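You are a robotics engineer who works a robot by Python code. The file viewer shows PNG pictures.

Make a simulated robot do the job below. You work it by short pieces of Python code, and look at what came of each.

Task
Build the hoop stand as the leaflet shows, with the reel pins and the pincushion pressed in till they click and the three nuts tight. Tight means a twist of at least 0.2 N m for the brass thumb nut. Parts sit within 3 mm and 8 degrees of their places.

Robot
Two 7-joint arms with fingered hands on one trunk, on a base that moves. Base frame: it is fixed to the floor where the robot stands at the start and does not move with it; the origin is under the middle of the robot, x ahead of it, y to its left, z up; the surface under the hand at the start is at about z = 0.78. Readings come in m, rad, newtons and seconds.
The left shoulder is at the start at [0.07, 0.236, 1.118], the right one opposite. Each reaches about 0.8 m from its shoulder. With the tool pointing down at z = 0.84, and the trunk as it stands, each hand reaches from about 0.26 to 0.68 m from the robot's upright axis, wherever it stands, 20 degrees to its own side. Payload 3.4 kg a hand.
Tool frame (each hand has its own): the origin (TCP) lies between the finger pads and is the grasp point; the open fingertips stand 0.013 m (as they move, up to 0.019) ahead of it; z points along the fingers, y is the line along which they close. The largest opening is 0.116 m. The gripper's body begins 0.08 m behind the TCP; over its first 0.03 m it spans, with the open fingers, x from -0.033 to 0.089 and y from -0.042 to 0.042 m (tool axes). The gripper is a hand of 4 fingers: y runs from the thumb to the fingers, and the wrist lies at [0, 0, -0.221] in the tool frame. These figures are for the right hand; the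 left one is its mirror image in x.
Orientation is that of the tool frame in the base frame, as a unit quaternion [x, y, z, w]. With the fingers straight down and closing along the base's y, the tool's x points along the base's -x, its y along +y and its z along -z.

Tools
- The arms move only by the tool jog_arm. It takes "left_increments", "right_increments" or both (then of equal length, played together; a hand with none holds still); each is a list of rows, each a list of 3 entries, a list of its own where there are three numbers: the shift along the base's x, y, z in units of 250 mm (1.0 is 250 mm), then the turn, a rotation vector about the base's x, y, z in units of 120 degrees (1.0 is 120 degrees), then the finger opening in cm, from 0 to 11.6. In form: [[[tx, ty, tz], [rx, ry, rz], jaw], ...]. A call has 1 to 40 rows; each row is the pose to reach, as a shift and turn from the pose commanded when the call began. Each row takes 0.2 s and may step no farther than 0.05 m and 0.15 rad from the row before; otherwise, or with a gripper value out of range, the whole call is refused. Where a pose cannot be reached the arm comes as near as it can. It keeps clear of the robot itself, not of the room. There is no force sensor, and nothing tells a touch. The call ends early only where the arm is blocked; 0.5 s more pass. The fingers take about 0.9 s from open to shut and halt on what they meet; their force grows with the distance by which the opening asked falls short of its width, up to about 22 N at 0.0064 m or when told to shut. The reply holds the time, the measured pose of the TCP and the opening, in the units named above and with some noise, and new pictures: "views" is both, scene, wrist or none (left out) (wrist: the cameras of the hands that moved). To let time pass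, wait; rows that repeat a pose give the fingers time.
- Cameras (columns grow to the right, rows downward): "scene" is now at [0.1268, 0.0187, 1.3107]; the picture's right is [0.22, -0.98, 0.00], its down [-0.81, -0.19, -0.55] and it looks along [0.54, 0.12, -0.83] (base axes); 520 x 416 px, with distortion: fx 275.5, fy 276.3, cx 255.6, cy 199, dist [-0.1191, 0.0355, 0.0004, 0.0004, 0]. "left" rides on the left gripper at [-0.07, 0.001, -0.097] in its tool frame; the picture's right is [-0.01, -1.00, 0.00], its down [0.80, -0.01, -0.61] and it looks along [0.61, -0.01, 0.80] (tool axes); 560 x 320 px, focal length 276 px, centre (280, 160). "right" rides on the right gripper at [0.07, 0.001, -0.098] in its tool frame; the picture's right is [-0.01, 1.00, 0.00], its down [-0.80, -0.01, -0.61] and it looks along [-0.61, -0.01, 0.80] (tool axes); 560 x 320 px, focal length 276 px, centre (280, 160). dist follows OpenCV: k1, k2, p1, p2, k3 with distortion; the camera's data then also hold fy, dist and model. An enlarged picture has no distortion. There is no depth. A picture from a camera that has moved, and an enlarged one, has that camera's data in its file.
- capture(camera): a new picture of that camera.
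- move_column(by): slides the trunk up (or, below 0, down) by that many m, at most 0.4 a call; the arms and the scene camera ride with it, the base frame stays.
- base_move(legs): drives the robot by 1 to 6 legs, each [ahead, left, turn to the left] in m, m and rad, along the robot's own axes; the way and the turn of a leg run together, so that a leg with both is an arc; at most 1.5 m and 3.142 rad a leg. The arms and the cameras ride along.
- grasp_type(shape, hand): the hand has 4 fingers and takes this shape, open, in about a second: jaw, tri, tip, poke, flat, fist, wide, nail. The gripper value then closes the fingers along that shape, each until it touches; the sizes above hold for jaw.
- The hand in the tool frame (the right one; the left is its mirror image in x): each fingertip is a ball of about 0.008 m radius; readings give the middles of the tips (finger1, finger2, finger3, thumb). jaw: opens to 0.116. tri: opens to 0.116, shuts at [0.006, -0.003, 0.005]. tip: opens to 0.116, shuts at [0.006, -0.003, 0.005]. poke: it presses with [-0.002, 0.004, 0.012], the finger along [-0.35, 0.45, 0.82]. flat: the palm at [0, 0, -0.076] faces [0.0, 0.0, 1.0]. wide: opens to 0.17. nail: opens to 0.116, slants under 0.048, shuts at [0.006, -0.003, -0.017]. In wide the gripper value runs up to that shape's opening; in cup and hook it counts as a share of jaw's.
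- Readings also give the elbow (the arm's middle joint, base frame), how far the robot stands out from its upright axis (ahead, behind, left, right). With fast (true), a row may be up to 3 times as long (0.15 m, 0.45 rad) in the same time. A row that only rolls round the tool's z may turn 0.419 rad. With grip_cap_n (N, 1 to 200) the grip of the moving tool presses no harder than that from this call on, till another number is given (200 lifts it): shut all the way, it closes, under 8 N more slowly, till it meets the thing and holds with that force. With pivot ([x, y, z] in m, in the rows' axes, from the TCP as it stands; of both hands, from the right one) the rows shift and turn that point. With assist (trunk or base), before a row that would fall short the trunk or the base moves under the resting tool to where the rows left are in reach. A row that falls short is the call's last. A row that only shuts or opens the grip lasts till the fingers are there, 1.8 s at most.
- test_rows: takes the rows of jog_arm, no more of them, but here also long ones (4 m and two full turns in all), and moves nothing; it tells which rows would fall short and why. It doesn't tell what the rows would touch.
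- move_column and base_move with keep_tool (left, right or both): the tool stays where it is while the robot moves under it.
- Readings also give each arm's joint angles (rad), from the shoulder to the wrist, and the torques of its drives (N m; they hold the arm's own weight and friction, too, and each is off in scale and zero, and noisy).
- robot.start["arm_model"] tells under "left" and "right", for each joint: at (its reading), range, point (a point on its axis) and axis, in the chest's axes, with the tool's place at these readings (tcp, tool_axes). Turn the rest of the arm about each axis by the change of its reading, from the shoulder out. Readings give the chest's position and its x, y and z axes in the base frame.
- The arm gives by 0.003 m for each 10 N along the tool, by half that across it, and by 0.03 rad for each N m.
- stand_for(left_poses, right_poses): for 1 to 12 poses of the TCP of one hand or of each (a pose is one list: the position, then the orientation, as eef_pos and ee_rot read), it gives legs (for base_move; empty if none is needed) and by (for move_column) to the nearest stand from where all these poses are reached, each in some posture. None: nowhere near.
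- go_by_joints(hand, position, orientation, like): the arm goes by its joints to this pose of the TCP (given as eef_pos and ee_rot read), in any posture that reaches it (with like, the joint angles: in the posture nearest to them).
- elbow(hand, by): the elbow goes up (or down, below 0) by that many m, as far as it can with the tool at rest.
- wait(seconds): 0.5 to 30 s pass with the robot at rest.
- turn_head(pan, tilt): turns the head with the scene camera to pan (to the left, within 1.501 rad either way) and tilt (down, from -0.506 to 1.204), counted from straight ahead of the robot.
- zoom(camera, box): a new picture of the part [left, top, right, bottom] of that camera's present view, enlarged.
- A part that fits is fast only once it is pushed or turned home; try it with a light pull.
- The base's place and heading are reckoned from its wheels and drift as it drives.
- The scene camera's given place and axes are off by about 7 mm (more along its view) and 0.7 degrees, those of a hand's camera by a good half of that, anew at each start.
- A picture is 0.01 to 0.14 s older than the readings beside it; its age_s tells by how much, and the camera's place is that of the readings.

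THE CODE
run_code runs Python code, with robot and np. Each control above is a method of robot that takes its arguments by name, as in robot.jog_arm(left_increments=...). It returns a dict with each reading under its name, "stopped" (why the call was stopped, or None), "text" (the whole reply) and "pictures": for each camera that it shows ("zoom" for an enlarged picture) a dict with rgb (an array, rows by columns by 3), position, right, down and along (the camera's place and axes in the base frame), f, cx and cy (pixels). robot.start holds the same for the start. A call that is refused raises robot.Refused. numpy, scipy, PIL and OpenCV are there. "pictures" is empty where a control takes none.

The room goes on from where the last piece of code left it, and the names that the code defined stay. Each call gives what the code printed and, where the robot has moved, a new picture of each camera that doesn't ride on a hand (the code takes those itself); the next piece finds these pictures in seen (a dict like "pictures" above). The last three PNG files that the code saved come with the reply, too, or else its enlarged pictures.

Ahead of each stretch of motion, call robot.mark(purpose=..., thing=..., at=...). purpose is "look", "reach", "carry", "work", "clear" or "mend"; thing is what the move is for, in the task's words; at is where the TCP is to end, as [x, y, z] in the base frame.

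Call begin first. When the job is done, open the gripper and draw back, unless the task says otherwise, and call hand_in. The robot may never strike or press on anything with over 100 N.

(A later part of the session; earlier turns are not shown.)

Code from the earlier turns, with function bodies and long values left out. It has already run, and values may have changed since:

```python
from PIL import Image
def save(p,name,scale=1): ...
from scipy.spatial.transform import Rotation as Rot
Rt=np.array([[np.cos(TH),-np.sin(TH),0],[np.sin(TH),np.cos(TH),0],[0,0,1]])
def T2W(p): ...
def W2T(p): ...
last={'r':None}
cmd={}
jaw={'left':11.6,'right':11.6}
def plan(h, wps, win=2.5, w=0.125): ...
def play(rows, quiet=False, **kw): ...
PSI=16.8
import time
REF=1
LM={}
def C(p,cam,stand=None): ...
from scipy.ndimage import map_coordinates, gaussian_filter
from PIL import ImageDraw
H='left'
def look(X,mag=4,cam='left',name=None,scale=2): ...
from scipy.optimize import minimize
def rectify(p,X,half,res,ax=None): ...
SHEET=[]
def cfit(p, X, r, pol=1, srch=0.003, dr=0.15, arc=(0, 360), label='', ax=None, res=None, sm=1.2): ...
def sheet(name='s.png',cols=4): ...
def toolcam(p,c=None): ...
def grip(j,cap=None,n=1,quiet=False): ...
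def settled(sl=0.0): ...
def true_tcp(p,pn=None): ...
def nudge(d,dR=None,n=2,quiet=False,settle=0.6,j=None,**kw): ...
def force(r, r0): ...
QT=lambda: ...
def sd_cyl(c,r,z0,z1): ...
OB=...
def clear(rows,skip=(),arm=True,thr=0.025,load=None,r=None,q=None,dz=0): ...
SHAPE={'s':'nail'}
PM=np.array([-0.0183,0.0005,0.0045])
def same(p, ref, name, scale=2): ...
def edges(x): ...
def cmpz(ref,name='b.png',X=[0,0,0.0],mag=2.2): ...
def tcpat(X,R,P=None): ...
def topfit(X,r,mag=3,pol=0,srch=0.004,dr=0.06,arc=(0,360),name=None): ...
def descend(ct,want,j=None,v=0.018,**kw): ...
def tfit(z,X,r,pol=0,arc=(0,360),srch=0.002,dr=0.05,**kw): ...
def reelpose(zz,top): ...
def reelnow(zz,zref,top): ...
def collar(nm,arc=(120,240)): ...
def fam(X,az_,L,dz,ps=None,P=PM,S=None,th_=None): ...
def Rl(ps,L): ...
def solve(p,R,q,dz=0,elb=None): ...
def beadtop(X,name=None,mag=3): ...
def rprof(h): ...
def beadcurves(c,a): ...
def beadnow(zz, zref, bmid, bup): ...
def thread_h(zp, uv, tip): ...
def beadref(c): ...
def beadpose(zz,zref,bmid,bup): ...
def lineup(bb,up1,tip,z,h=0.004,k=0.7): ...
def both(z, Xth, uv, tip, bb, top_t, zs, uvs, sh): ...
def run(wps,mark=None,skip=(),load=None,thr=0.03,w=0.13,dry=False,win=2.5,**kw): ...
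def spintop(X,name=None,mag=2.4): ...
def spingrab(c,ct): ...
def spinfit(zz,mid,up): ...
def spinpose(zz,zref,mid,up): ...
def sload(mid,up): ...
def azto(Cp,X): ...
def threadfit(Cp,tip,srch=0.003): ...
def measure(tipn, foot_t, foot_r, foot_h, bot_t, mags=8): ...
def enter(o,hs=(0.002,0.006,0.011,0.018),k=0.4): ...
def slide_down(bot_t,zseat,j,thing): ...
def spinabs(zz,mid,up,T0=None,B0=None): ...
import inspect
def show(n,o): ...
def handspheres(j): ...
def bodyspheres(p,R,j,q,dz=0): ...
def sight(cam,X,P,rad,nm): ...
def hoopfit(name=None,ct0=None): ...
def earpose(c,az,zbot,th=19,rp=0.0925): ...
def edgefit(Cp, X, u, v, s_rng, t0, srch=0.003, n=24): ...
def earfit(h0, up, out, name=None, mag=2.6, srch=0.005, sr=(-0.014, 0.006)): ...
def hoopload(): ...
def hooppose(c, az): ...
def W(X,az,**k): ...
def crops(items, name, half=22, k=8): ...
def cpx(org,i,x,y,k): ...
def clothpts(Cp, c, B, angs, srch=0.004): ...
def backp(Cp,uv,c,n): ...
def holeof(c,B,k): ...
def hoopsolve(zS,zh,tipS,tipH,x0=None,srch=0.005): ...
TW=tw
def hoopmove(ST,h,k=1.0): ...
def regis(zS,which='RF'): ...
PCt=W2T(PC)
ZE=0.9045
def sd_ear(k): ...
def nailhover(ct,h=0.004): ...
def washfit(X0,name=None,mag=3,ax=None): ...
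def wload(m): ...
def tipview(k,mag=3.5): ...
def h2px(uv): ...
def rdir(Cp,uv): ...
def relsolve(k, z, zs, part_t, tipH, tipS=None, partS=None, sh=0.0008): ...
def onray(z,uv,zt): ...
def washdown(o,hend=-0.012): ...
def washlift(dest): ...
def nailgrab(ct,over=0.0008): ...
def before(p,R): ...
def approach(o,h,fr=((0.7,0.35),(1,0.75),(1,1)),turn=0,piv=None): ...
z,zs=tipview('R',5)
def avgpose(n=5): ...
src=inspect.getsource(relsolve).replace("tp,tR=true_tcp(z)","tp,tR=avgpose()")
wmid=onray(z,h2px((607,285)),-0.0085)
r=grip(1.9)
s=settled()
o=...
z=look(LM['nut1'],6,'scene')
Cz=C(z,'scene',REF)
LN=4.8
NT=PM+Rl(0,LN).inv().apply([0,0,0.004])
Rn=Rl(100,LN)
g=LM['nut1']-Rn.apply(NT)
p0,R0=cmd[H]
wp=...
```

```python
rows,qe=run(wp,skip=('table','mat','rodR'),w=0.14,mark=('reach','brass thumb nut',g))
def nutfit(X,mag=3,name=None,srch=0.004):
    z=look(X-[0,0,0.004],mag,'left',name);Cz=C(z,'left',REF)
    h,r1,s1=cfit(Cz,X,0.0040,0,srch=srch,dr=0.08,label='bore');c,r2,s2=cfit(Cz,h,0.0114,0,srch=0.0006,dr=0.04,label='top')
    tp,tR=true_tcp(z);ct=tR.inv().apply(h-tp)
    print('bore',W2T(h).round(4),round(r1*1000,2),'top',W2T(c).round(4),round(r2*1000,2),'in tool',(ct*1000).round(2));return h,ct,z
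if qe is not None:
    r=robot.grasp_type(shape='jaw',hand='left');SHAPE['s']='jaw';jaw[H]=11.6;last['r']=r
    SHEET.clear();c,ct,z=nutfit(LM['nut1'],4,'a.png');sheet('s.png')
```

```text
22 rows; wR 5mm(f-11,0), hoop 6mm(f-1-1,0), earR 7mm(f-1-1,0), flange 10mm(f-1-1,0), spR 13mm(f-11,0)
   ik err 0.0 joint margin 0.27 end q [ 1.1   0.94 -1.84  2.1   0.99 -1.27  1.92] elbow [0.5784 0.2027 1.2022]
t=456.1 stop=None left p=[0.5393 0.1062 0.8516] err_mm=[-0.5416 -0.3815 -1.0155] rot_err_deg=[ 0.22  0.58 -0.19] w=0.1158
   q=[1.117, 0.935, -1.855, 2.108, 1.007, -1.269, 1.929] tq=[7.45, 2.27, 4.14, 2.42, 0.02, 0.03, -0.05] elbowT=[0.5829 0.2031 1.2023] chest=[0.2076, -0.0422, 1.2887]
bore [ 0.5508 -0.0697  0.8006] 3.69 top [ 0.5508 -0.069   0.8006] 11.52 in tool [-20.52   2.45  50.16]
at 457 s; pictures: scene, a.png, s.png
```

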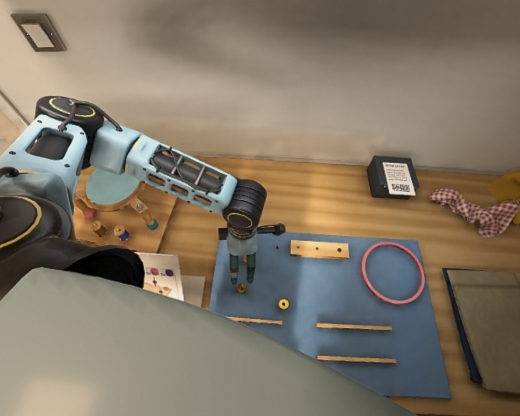

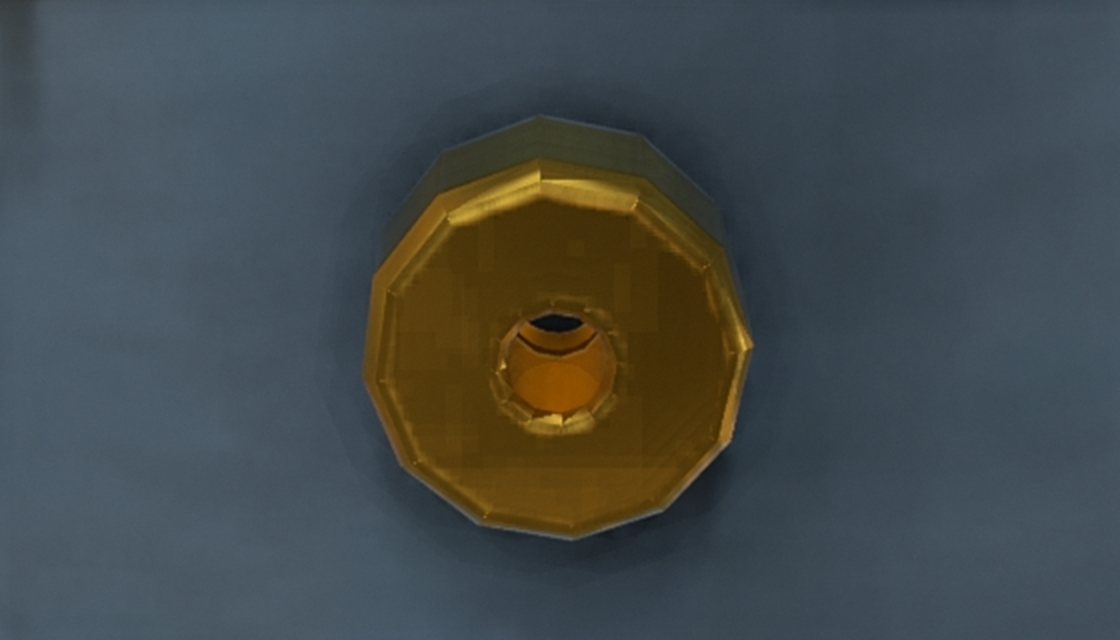

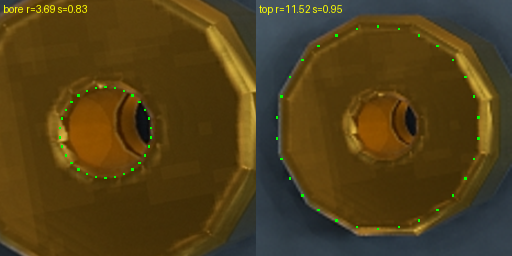

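```python
def polyfit12(Cp,X,ap=0.0123,srch=0.002,dr=0.04,arcs=((0,360),),ax=None,label='nut',res=0.00016):
    # 12-gon in the plane through X; returns centre, apothem, azimuth (frame of rectify) of a flat's normal, score
    im,n,Rm=rectify(Cp,X,ap*(1+dr)*1.04+srch+0.002,res,ax);f=np.sqrt(im.astype(float)+4)
    gx=gaussian_filter(f,(1.3,1.3,0),order=(1,0,0));gy=gaussian_filter(f,(1.3,1.3,0),order=(0,1,0))
    a=np.radians(np.concatenate([np.arange(a0,a1,3.) for a0,a1 in arcs]))
    def pts(cx,cy,A,ph):
        cx,cy,A,ph=[np.asarray(t,float)[...,None] for t in (cx,cy,A,ph)]
        nn=np.round((a-ph)/(np.pi/6))*np.pi/6+ph;rr=A/np.cos(a-nn);return cx+rr*np.cos(a),cy+rr*np.sin(a),nn
    def sc(*x):
        I,J,nn=pts(*x);g=np.stack([map_coordinates(gx[...,k],[I,J],order=1)*np.cos(nn)+map_coordinates(gy[...,k],[I,J],order=1)*np.sin(nn) for k in range(3)],-1)
        return np.sqrt(np.linalg.norm(g,axis=-1)).mean(-1)
    s=srch/res;gr=np.arange(-s,s+.1,max(1.5,s/9))
    G=np.meshgrid(n+gr,n+gr,np.linspace(1-dr,1+dr,3 if dr else 1)*ap/res,np.radians(np.arange(0,30,5)),indexing='ij');S=sc(*G);i=np.unravel_index(S.argmax(),S.shape);x0=np.array([g_[i] for g_ in G])
    o=minimize(lambda x:-sc(x[0],x[1],x[2] if dr else ap/res,x[3]),x0,method='Nelder-Mead',options=dict(initial_simplex=x0+np.vstack([np.zeros(4),np.diag([.8,.8,.8,.04])]),xatol=0.005,fatol=1e-5));x=o.x
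    if not dr: x[2]=ap/res
    k=256/im.shape[0];t=Image.fromarray(im[::-1,::-1]).resize((256,256),Image.BICUBIC);d=ImageDraw.Draw(t);I,J,_=pts(*x)
    for ii,jj in zip(I[::2],J[::2]): u=(2*n-jj+.5)*k;v=(2*n-ii+.5)*k;d.rectangle([u-.5,v-.5,u+.5,v+.5],fill='lime')
    d.text((3,3),f'{label} a={x[2]*res*1000:.2f} ph={np.degrees(x[3])%30:.1f} s={-o.fun:.2f}',fill='yellow');SHEET.append(t)
    return np.asarray(X)+Rm@np.array([(x[0]-n)*res,(x[1]-n)*res,0]),x[2]*res,np.degrees(x[3])%30,-o.fun
SHEET.clear();Cz=C(z,'left',REF)
cn,ap,ph_,sc=polyfit12(Cz,c-[0,0,0.001],0.0124,srch=0.0015,dr=0.02);print(W2T(cn),ap,ph_,sc);sheet('s.png')
```

```text
[ 0.5511 -0.0698  0.7996] 0.012656983280313429 28.600081486235165 1.0224034442737964
at 457 s; pictures: s.png
```

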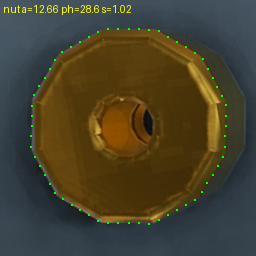

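```python
def nutdown(cn,ps,j=3.6):
    tp,tR=avgpose(3);p0,R0=cmd[H];Rn=Rl(ps,LN);Xc=p0+(np.r_[cn[:2],0.8006]-tp);g=Xc-Rn.apply(NT)
    wp=[dict(p=g+[0,0,(p0[2]-g[2])*0.55],R=Rn,j=max(j,jaw[H]-7),v=0.02),dict(p=g+[0,0,0.012],j=j,v=0.016),dict(p=g+[0,0,0.0005],v=0.012)]
    rows=plan(H,wp,win=2);clear(rows,skip=('table',),arm=True);r=play({H:rows});time.sleep(0.7);return r
def nutrel(name='a.png',X0=None,mag=2.6,srch=0.003,arcs=((0,360),)):
    X0=NT if X0 is None else X0;s=settled();z=look(s[0]+s[1].apply(X0+[0,0,0.003]),mag,'left',name);up=s[1].inv().apply([0,0,1.])
    c,ap,ph_,sc=polyfit12(toolcam(z),X0-up*0.0012,0.0126,srch=srch,dr=0.03,ax=-up,arcs=[(a-PSI,b-PSI) for a,b in arcs])
    Ct=toolcam(z);c2=Ct['position']+(c-Ct['position'])*0.01262/ap
    print('nut top in tool',((c+up*0.0012)*1000).round(2),'apothem',round(ap*1000,2),'phase',round((ph_+PSI+15)%30-15,1),'score',round(sc,2),'by size',((c2+up*0.0012)*1000).round(2));return c+up*0.0012,c2+up*0.0012,z
r=nutdown(T2W([0.5510,-0.0694,0.8006]),118.6);SHEET.clear();nt,nt2,z=nutrel();sheet('s.png')
```

```text
7 rows; mat 3mm(f-1-1,6), nut1 3mm(f-1-1,6), nut2 19mm(f1-1,6), stub0 21mm(f-11,6), stub1 23mm(f-11,6)
   ik err 0.0 joint margin 0.41 end q [ 1.    0.89 -1.84  1.96  0.95 -1.17  2.21] elbow [0.5731 0.1925 1.1778]
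t=458.9 stop=None left p=[0.5345 0.1059 0.8025] err_mm=[-1.401   0.1337 -0.8273] rot_err_deg=[ 0.39  0.62 -0.1 ] w=0.0366
   q=[1.004, 0.876, -1.852, 1.963, 0.956, -1.173, 2.217] tq=[7.59, 1.7, 4.0, 2.55, 0.07, 0.01, -0.06] elbowT=[0.5774 0.1925 1.1785] chest=[0.2088, -0.0418, 1.2899]
nut top in tool [-18.74   0.02   0.44] apothem 12.45 phase -0.7 score 0.99 by size [-18.04   0.01   1.79]
at 459 s; pictures: scene, a.png, s.png
```

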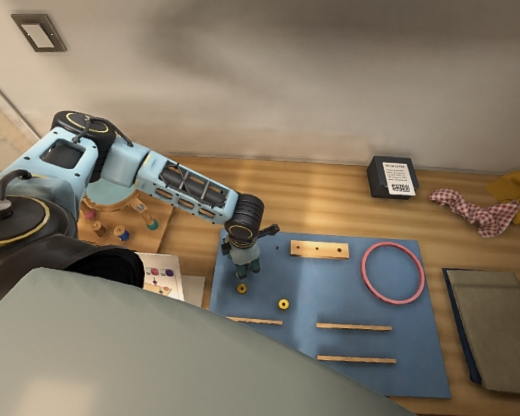

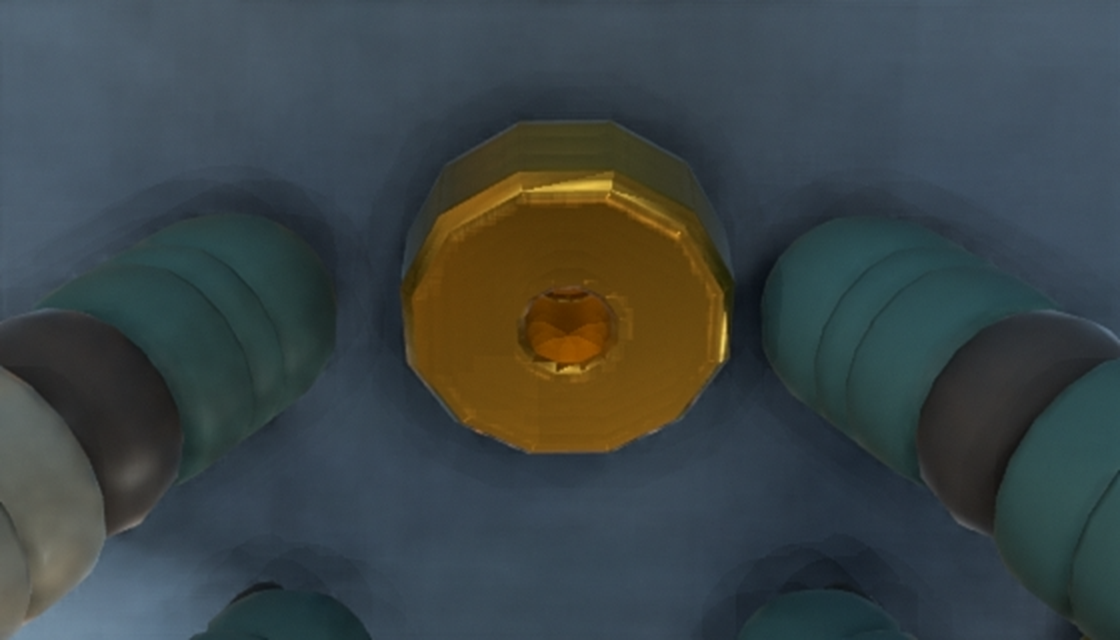

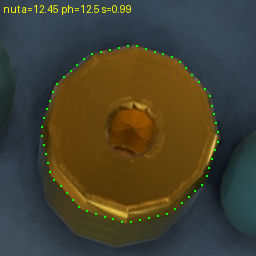

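```python
tp,tR=avgpose();nup=tR.inv().apply([0,0,1.]);print(W2T(tp+tR.apply(nt)))
r=grip(0,cap=5,n=3);time.sleep(0.2)
SHEET.clear();nt,nt2,z=nutrel('b.png',nt,arcs=((-65,65),(115,245)))
robot.mark(purpose='carry',thing='brass thumb nut',at=[float(x) for x in LM['tipL']+[0,0,0.015]])
p0,R0=cmd[H];r=play({H:[(p0+[0,0,hh],R0,0) for hh in (0.005,0.014,0.025)]});print(r['left_fingertips'])
nt,nt2,zN=nutrel('a.png',nt,arcs=((-65,65),(115,245)))
```

```text
[ 0.5514 -0.0717  0.8019]
t=460.5 stop=None left p=[0.5345 0.1058 0.8027] err_mm=[-1.401   0.0337 -0.6273] rot_err_deg=[ 0.19  0.45 -0.1 ] w=0.0172
   q=[1.004, 0.876, -1.852, 1.963, 0.958, -1.173, 2.217] tq=[7.94, 1.79, 4.08, 2.38, 0.0, -0.08, 0.0] elbowT=[0.5774 0.1925 1.1785] chest=[0.2088, -0.0419, 1.2899]
   tips [[-0.0182, 0.0211, 0.0042], [0.019, 0.008, 0.0047], [0.0197, -0.0084, 0.0044], [-0.019, -0.0203, 0.0037]]
nut top in tool [-18.8    1.22   0.43] apothem 12.51 phase -1.3 score 0.99 by size [-18.35   1.22   1.3 ]
t=461.6 stop=None left p=[0.5345 0.1038 0.8297] err_mm=[-1.401  -1.9663  1.3727] rot_err_deg=[ 0.19  0.45 -0.1 ] w=0.0142
   q=[1.035, 0.918, -1.827, 2.044, 0.984, -1.227, 2.222] tq=[8.15, 1.68, 4.31, 2.32, 0.09, -0.06, -0.03] elbowT=[0.5769 0.2018 1.1859] chest=[0.2089, -0.0417, 1.2899]
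[[-0.0191, 0.0198, 0.0041], [0.0184, 0.0059, 0.0042], [0.0192, -0.006, 0.0045], [-0.0175, -0.0174, 0.0046]]
nut top in tool [-19.34   1.47   0.38] apothem 12.45 phase -4.8 score 0.93 by size [-18.64   1.48   1.74]
at 462 s; pictures: scene, b.png, a.png
```

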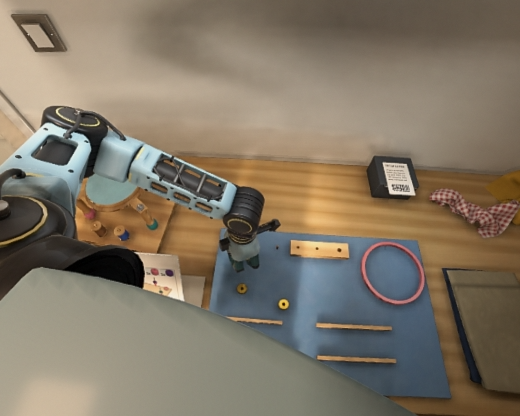

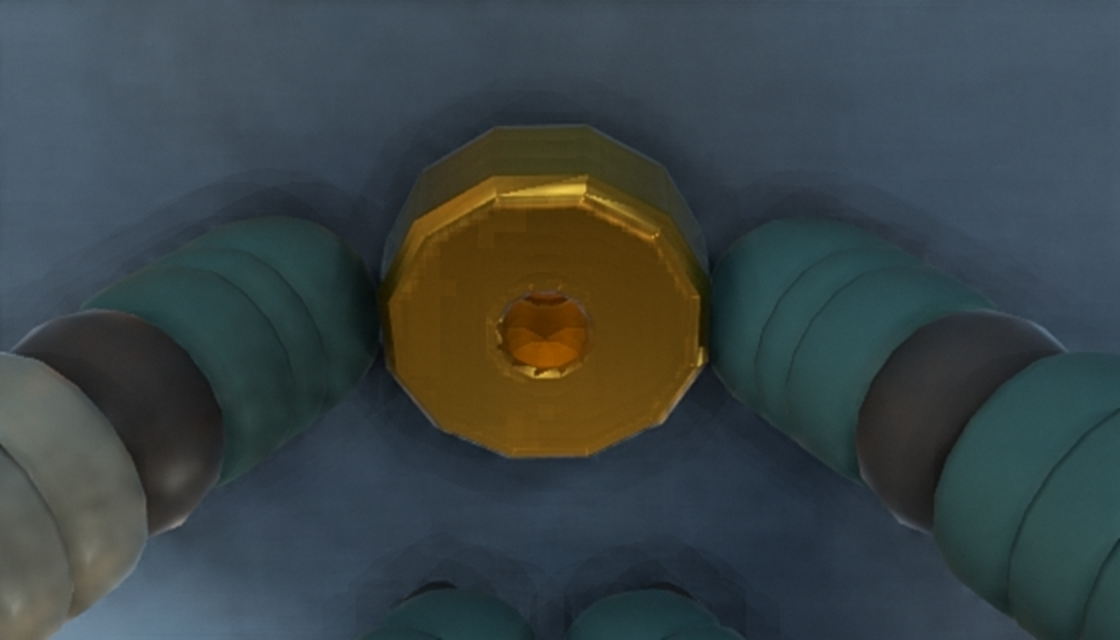

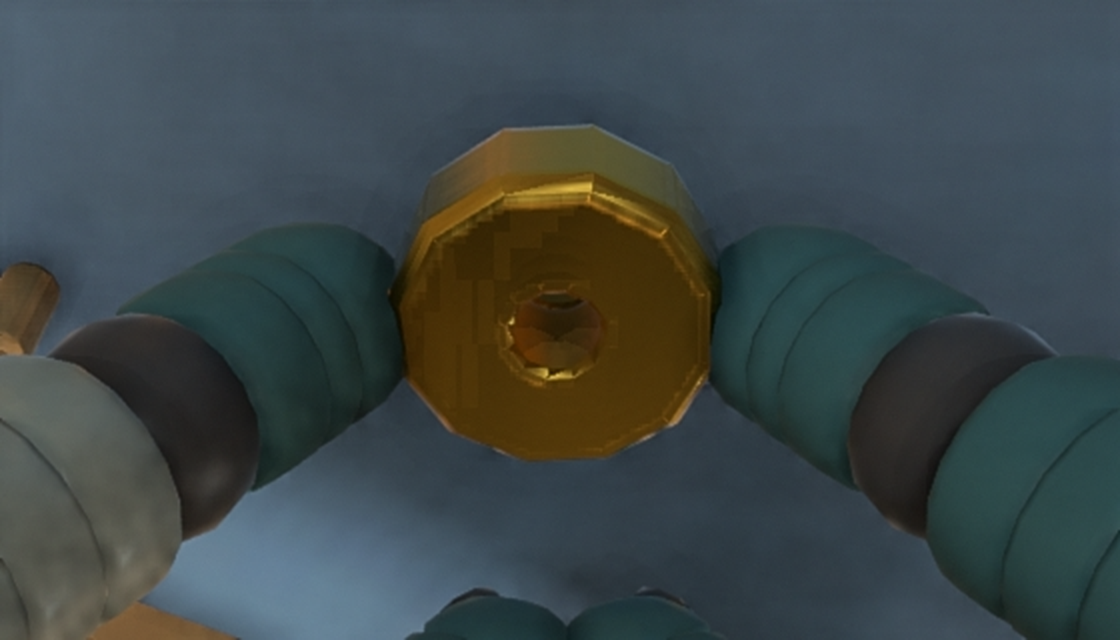

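```python
del OB['nut1']
nup=Rot.from_rotvec([0,np.radians(1.7),0]).apply(nup);print(nup)
ntop=np.array([-0.0189,0.00148,0.0011]);nbot=ntop-nup*0.0141
def Rax(ps,up):
    # hand attitude with table heading ps that sets the tool vector up upright
    R=Rl(ps,0);a=R.apply(up);return Rot.from_rotvec(np.cross(a,[0,0,1.])/max(np.linalg.norm(np.cross(a,[0,0,1.])),1e-9)*np.arccos(np.clip(a[2],-1,1)))*R
def nload(t,up): return np.array([np.r_[t-up*0.007+[0.006*np.cos(a),0.006*np.sin(a),0],0.007] for a in np.radians(np.arange(0,360,60))])
Rp=Rax(195,nup);ph=LM['tipL']+[0,0,0.022]-Rp.apply(nbot);p0=cmd[H][0]
wp=[dict(p=T2W([0.565,-0.03,0.89]),v=0.035),dict(p=T2W([0.62,0.10,0.975]),R=Rax(150,nup)),dict(p=T2W([0.635,0.32,0.978]),R=Rax(185,nup)),dict(p=ph+[0,0,0.012],R=Rp),dict(p=ph,v=0.02)]
rows,qe=run(wp,load=nload(ntop,nup),skip=('table','mat'),thr=0.04,mark=('carry','brass thumb nut',ph))
if qe is not None: z,zs=tipview('L',3)
```

```text
[ 0.0639 -0.001  -0.998 ]
17 rows; rodL 21mm(load,16), wL 34mm(load,16), stub1 34mm(load,0), earL 36mm(load,16), hoop 37mm(load,14)
   ik err 0.0 joint margin 0.24 end q [ 1.3   2.03 -1.79  1.6   1.71 -1.17  1.79] elbow [0.3706 0.3571 1.3104]
t=465.6 stop=None left p=[0.4888 0.5588 0.9557] err_mm=[ 0.2802  1.358  -1.4076] rot_err_deg=[-0.27  0.2  -0.11] w=0.014
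   q=[1.321, 2.03, -1.808, 1.595, 1.7, -1.175, 1.784] tq=[0.47, 3.47, 5.39, -0.46, 0.07, -0.04, -0.03] elbowT=[0.3719 0.3571 1.3084] chest=[0.2067, -0.0408, 1.293]
at 466 s; pictures: scene, a.png, b.png
```

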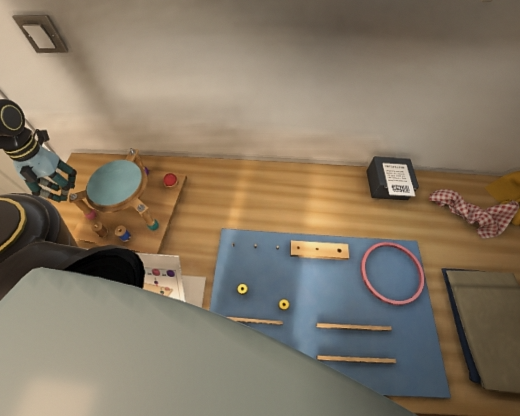

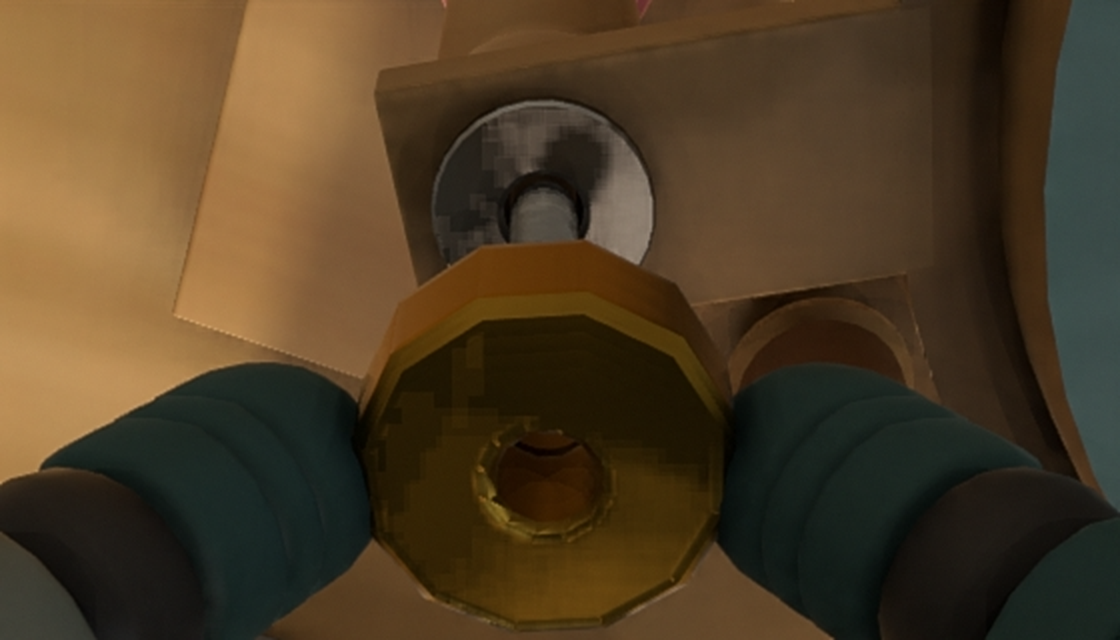

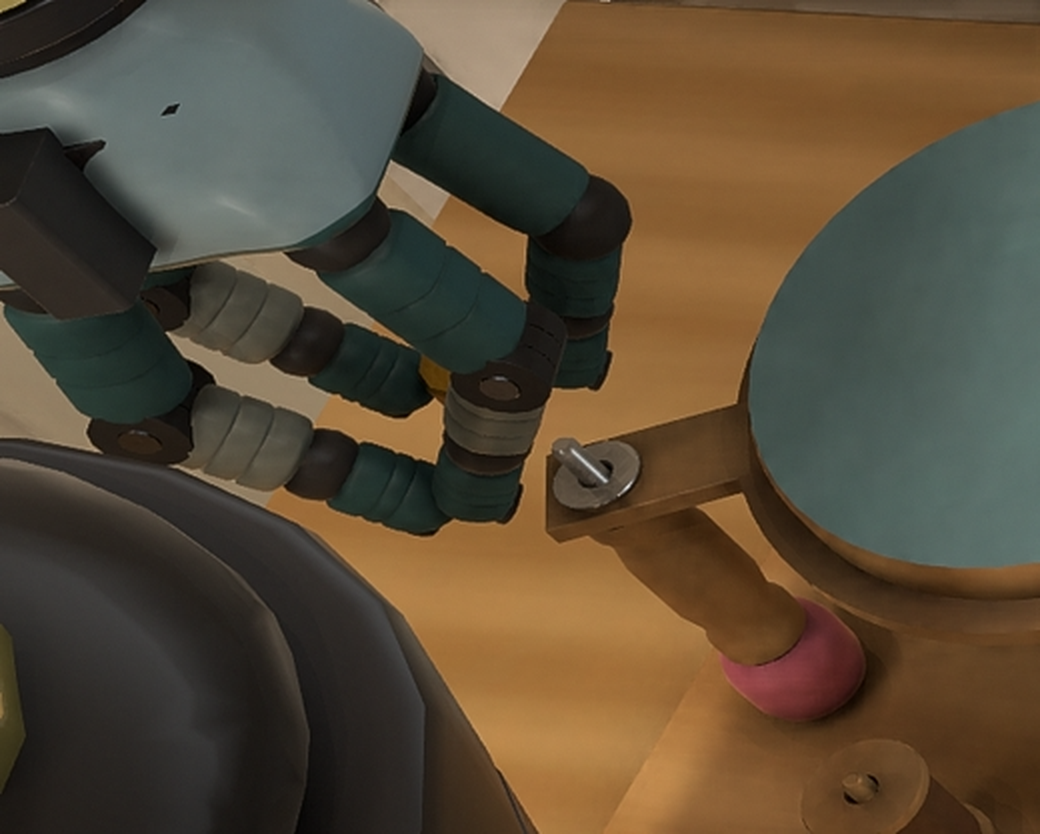

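```python
ZE=0.9025;ZW=0.9043
OB['hoop']=sd_cyl(PCt[:2],0.075,ZE-0.005,ZE+0.0128);OB['flange']=sd_cyl(PCt[:2],0.084,ZE-0.005,ZE)
for k in 'FRL': OB['w'+k]=sd_cyl(W2T(TW[k])[:2],0.01,ZE,ZW)
def washaim(k,part_t,half=110,mag=3,name='a.png',dr=0.04,srch=0.004,woff=np.zeros(3)):
    tp,tR=avgpose();up=tR.inv().apply([0,0,1.]);X=tR.inv().apply(np.r_[LM['tip'+k][:2],ZW-0.0003]-tp)
    z=look(LM['tip'+k]-[0,0,0.008],mag,'left',name)
    c,rr,sc=tfit(z,X,0.0099,0,arc=(180-half,180+half),srch=srch,dr=dr,ax=-up,label='washer',res=0.00015)
    tip_t=c+up*(0.9187-ZW+0.0003);o=tR.apply(part_t-tip_t)+woff
    print('washer r',round(rr*1000,2),'score',round(sc,2),'offset T',(o@Rt*1000).round(2),'arm says',((tp+tR.apply(part_t)-LM['tip'+k])@Rt*1000).round(2));return o,c,z
SHEET.clear();nt,nt2,zN=nutrel('b.png',ntop,arcs=((-65,65),(115,245)))
o,wc_,z=washaim('L',nbot,120)
tp,tR=avgpose();up=tR.inv().apply([0,0,1.]);cr,_,sc=tfit(z,wc_,0.003,0,arc=(110,250),srch=0.001,dr=0,ax=-up,label='rod');print('rod - washer',((cr-wc_)*1000).round(2));sheet('s.png')
```

```text
nut top in tool [-19.86   1.56   1.03] apothem 12.34 phase -5.1 score 0.92 by size [-18.73   1.57   3.26]
washer r 9.96 score 1.32 offset T [ 2.4  -0.08 22.27] arm says [ 2.21  1.58 22.27]
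rod - washer [ 0.65 -0.09  0.05]
at 466 s; pictures: b.png, a.png, s.png
```

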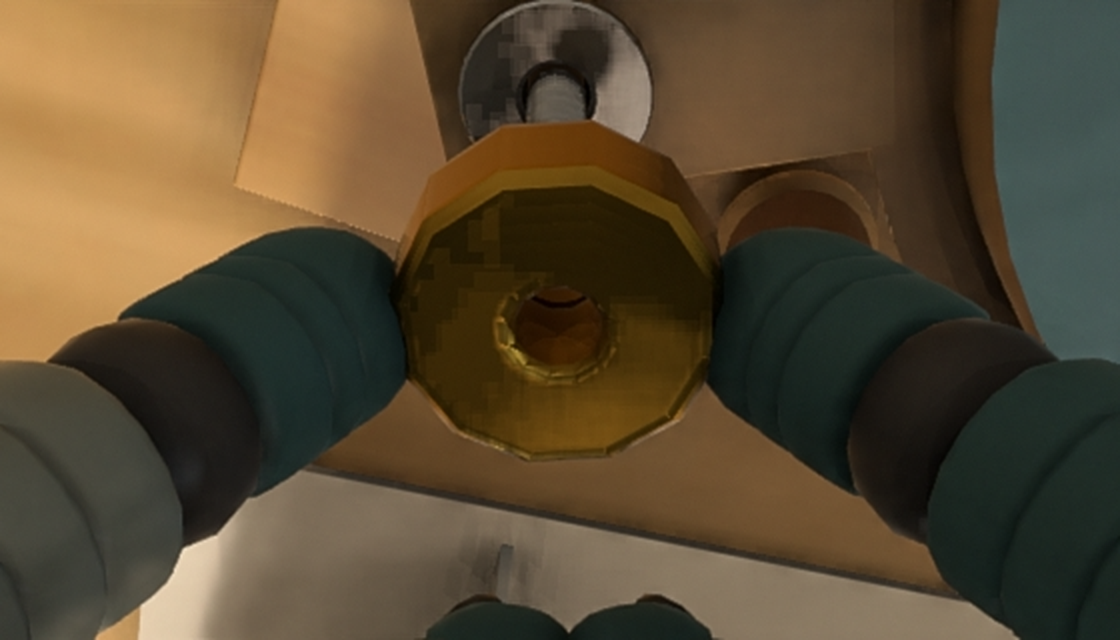

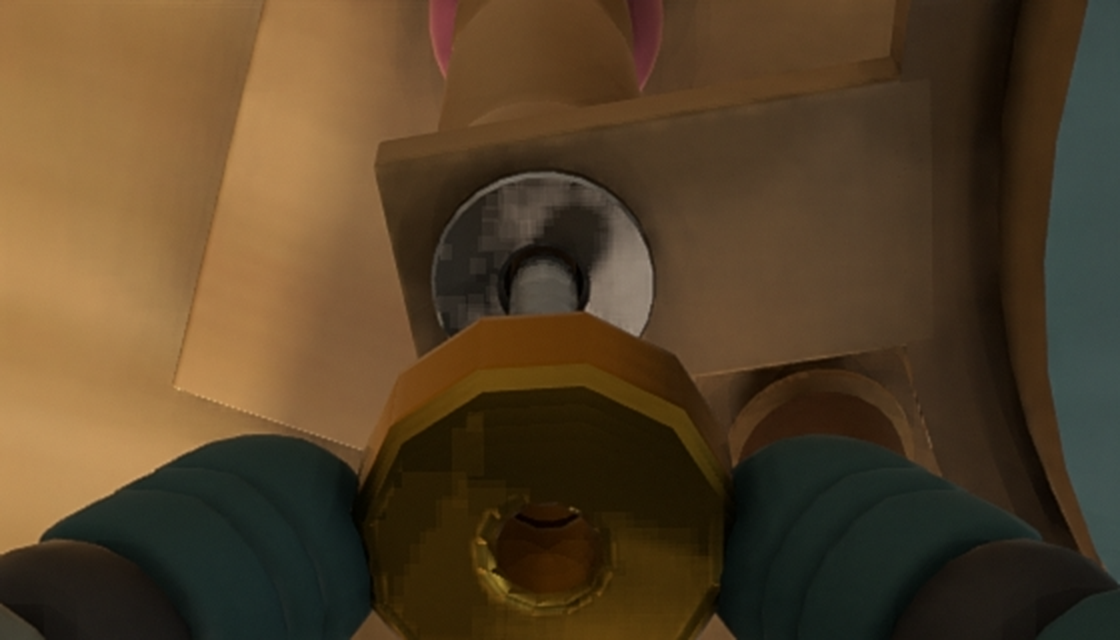

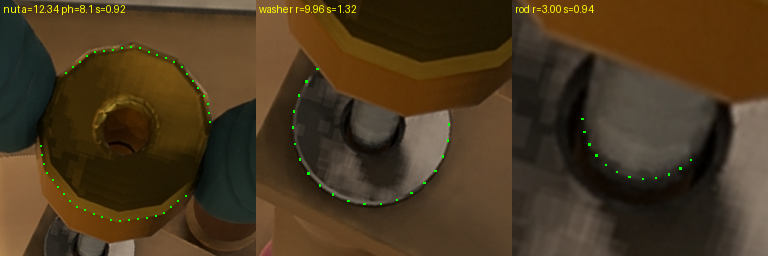

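```python
nup=np.array([0.054,-0.001,-0.9985]);ntop=np.array([-0.0194,0.00155,0.0014]);nbot=ntop-nup*0.0141
SHEET.clear();o,wc_,z=washaim('L',nbot,120)
r=approach(o,0.004);r_free=r
SHEET.clear();o,wc_,z=washaim('L',nbot,70,dr=0,srch=0.003);sheet('s.png');zs=look(LM['tipL']+[0,0,0.01],6,'scene','b.png')
```

```text
washer r 9.96 score 1.31 offset T [ 2.71  0.07 21.94] arm says [ 2.52  1.73 21.94]
t=467.4 stop=None left p=[0.4877 0.5561 0.9388] err_mm=[ 1.756  -0.4904 -0.3652] rot_err_deg=[-0.21 -0.02 -0.22] w=0.014
   q=[1.316, 2.009, -1.862, 1.587, 1.705, -1.114, 1.787] tq=[-0.03, 3.87, 5.45, -0.63, 0.03, -0.08, -0.04] elbowT=[0.3751 0.3587 1.3084] chest=[0.2066, -0.0408, 1.293]
washer r 9.9 score 1.41 offset T [ 0.16 -1.7   3.71] arm says [-0.82 -0.83  3.71]
at 467 s; pictures: scene, a.png, s.png, b.png
```

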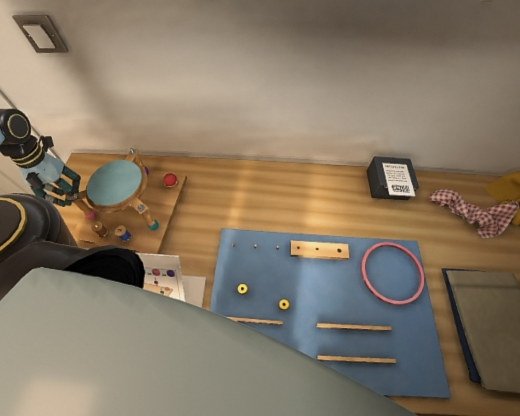

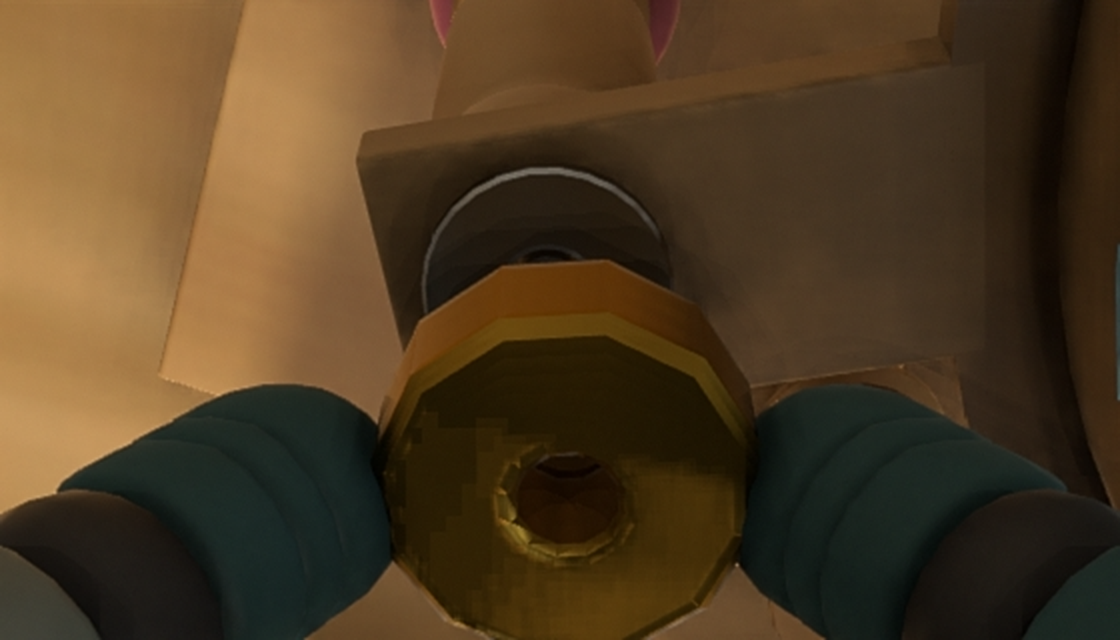

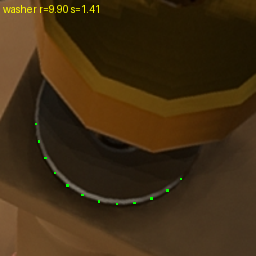

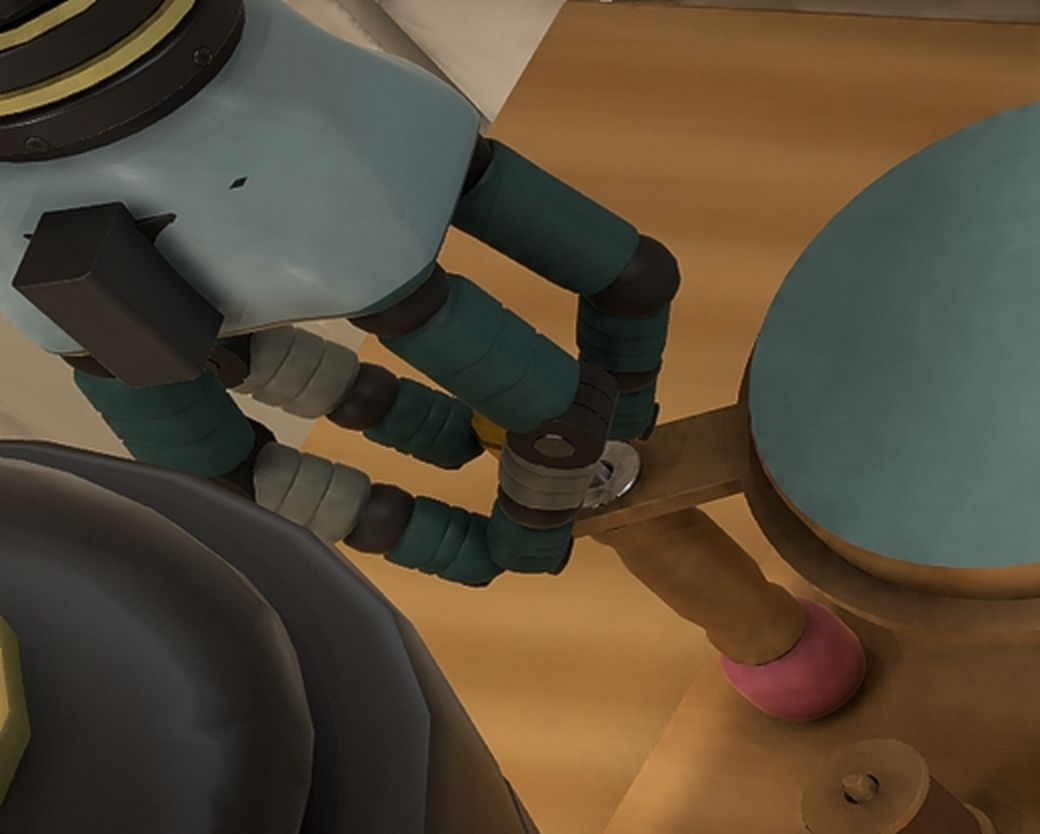

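```python
r=nudge(np.r_[-o[:2]*0.85,-0.0018],n=1,settle=0.7);r_free=r
SHEET.clear();o,wc_,z=washaim('L',nbot,70,dr=0,srch=0.003)
if np.linalg.norm(o[:2])<0.0009:
    r=enter(o,hs=(0.002,0.004,0.0055),k=0.5);print(force(r,r_free),r['left_fingertips'])
    o,wc_,z=washaim('L',nbot,60,dr=0,srch=0.003);nt,nt2,zN=nutrel('b.png',ntop,arcs=((-65,65),(115,245)))
```

```text
t=467.9 stop=None left p=[0.4855 0.5574 0.9376] err_mm=[ 0.1054 -0.5325  0.2348] rot_err_deg=[-0.35  0.06 -0.22] w=0.014
   q=[1.316, 2.012, -1.864, 1.587, 1.707, -1.112, 1.784] tq=[-0.16, 3.87, 5.14, -0.84, 0.07, 0.05, -0.05] elbowT=[0.3771 0.3598 1.3064] chest=[0.2066, -0.0407, 1.293]
   settled [0.4864 0.5566 0.9386] err_mm [ 0.96 -1.34  1.27] [-0.16  0.15 -0.15]
washer r 9.9 score 1.37 offset T [-0.91 -0.93  3.12] arm says [-2.04 -0.11  3.12]
at 468 s; pictures: scene, a.png
```

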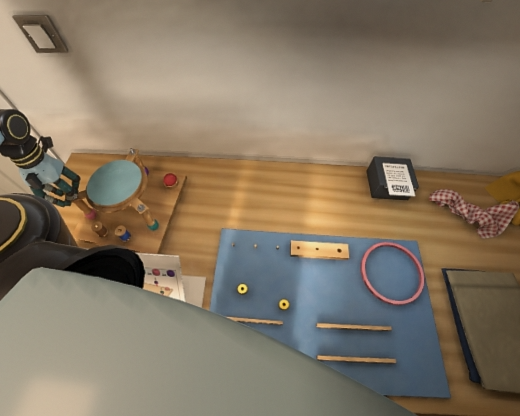

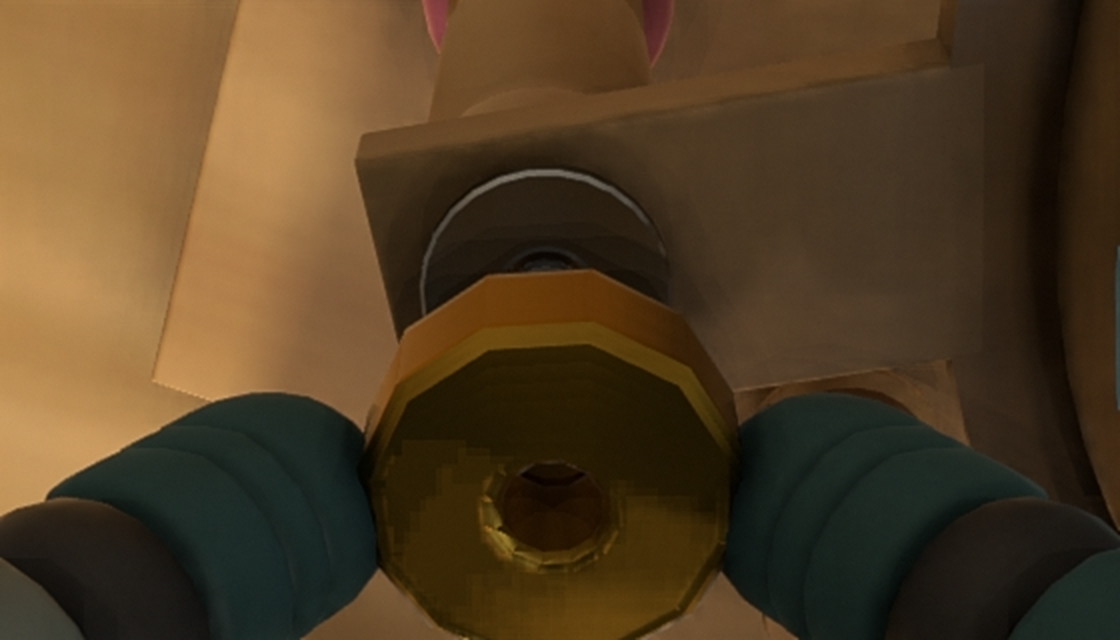

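```python
r=enter(o,hs=(0.0008,0.003,0.0048,0.006),k=0.9);print(force(r,r_free),r['left_fingertips'])
SHEET.clear();o,wc_,z=washaim('L',nbot,55,dr=0,srch=0.003);nt,nt2,zN=nutrel('b.png',ntop,arcs=((-65,65),(115,245)))
```

```text
t=469.0 stop=None left p=[0.485  0.5582 0.9312] err_mm=[-0.9392 -0.7757 -0.1652] rot_err_deg=[-0.21 -0.02 -0.22] w=0.014
   q=[1.314, 1.998, -1.885, 1.573, 1.714, -1.089, 1.778] tq=[0.1, 3.11, 4.86, -0.99, 0.08, -0.05, -0.04] elbowT=[0.3805 0.3589 1.3048] chest=[0.2066, -0.0407, 1.293]
[-2.1329 -1.4528  4.3066] [[-0.0191, 0.0198, 0.0041], [0.0184, 0.0059, 0.0042], [0.0192, -0.006, 0.0045], [-0.0175, -0.0174, 0.0046]]
washer r 9.9 score 1.51 offset T [-1.58 -0.14 -4.45] arm says [-1.78  0.93 -4.45]
nut top in tool [-19.55   1.65   1.39] apothem 12.23 phase -3.6 score 0.87 by size [-17.95   1.67   4.53]
at 469 s; pictures: scene, a.png, b.png
```

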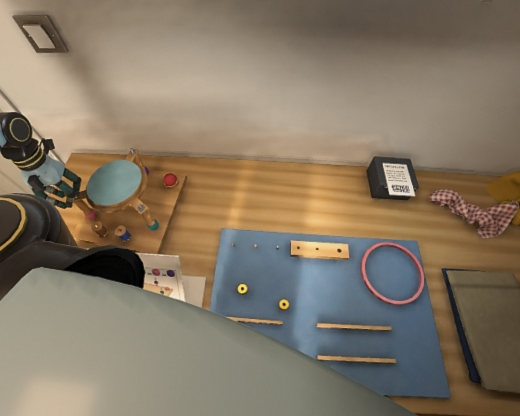

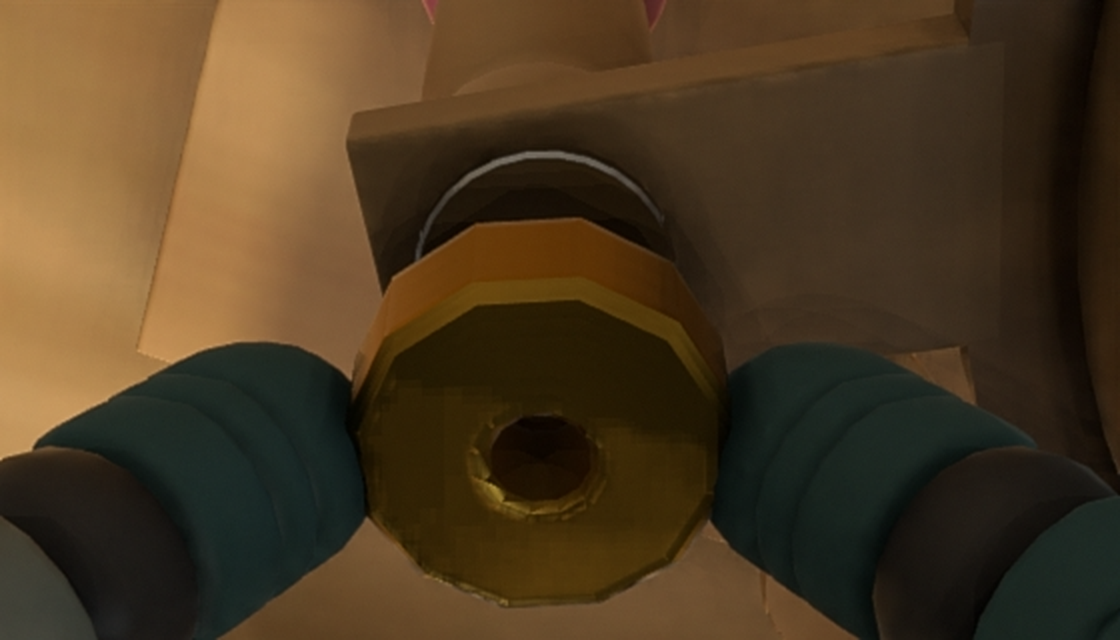

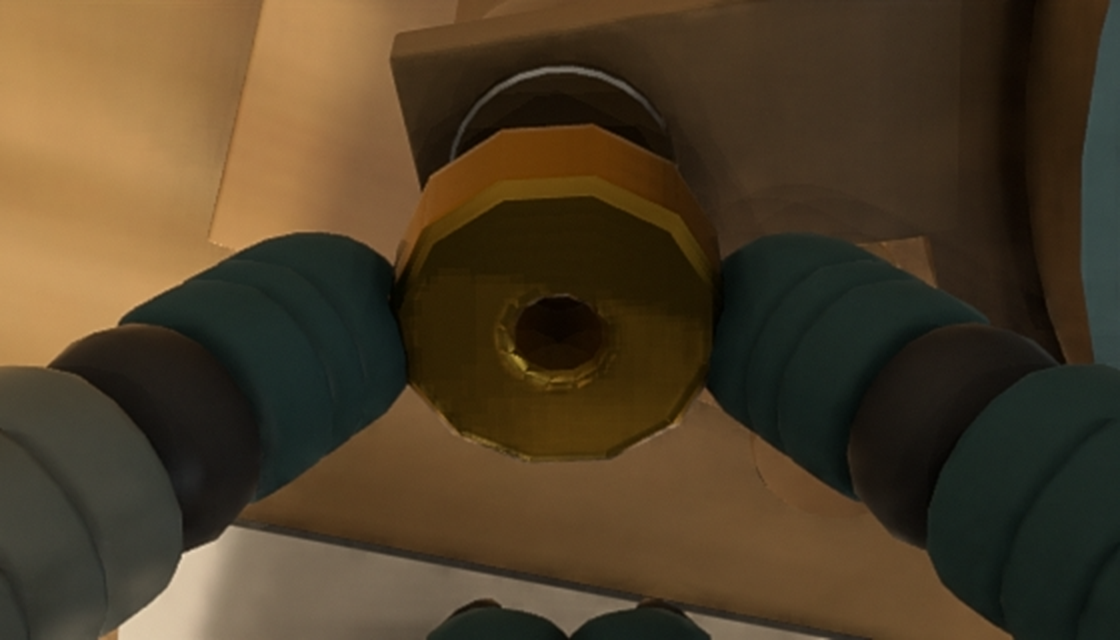

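```python
r=enter(o,hs=(0.0015,0.003),k=0.6);print(force(r,r_free),r['left_fingertips'])
SHEET.clear();o,wc_,z=washaim('L',nbot,45,dr=0,srch=0.003);nt,nt2,zN=nutrel('b.png',ntop,arcs=((-65,65),(115,245)))
```

```text
t=469.7 stop=None left p=[0.4864 0.5583 0.9288] err_mm=[-0.4197 -1.0306  0.4348] rot_err_deg=[-0.21 -0.02 -0.22] w=0.014
   q=[1.316, 1.991, -1.892, 1.56, 1.719, -1.086, 1.772] tq=[0.42, 3.27, 4.86, -1.5, -0.19, 0.08, -0.01] elbowT=[0.3793 0.3586 1.3068] chest=[0.2067, -0.0411, 1.293]
[-2.8797 -3.1106  5.3237] [[-0.0191, 0.0198, 0.0041], [0.0184, 0.0059, 0.0042], [0.0192, -0.006, 0.0045], [-0.0175, -0.0174, 0.0046]]
washer r 9.9 score 1.5 offset T [ 0.44  1.   -4.89] arm says [-0.32  1.6  -4.89]
nut top in tool [-19.54   1.49   1.39] apothem 12.65 phase -3.8 score 0.95 by size [-19.66   1.48   1.17]
at 470 s; pictures: scene, a.png, b.png
```

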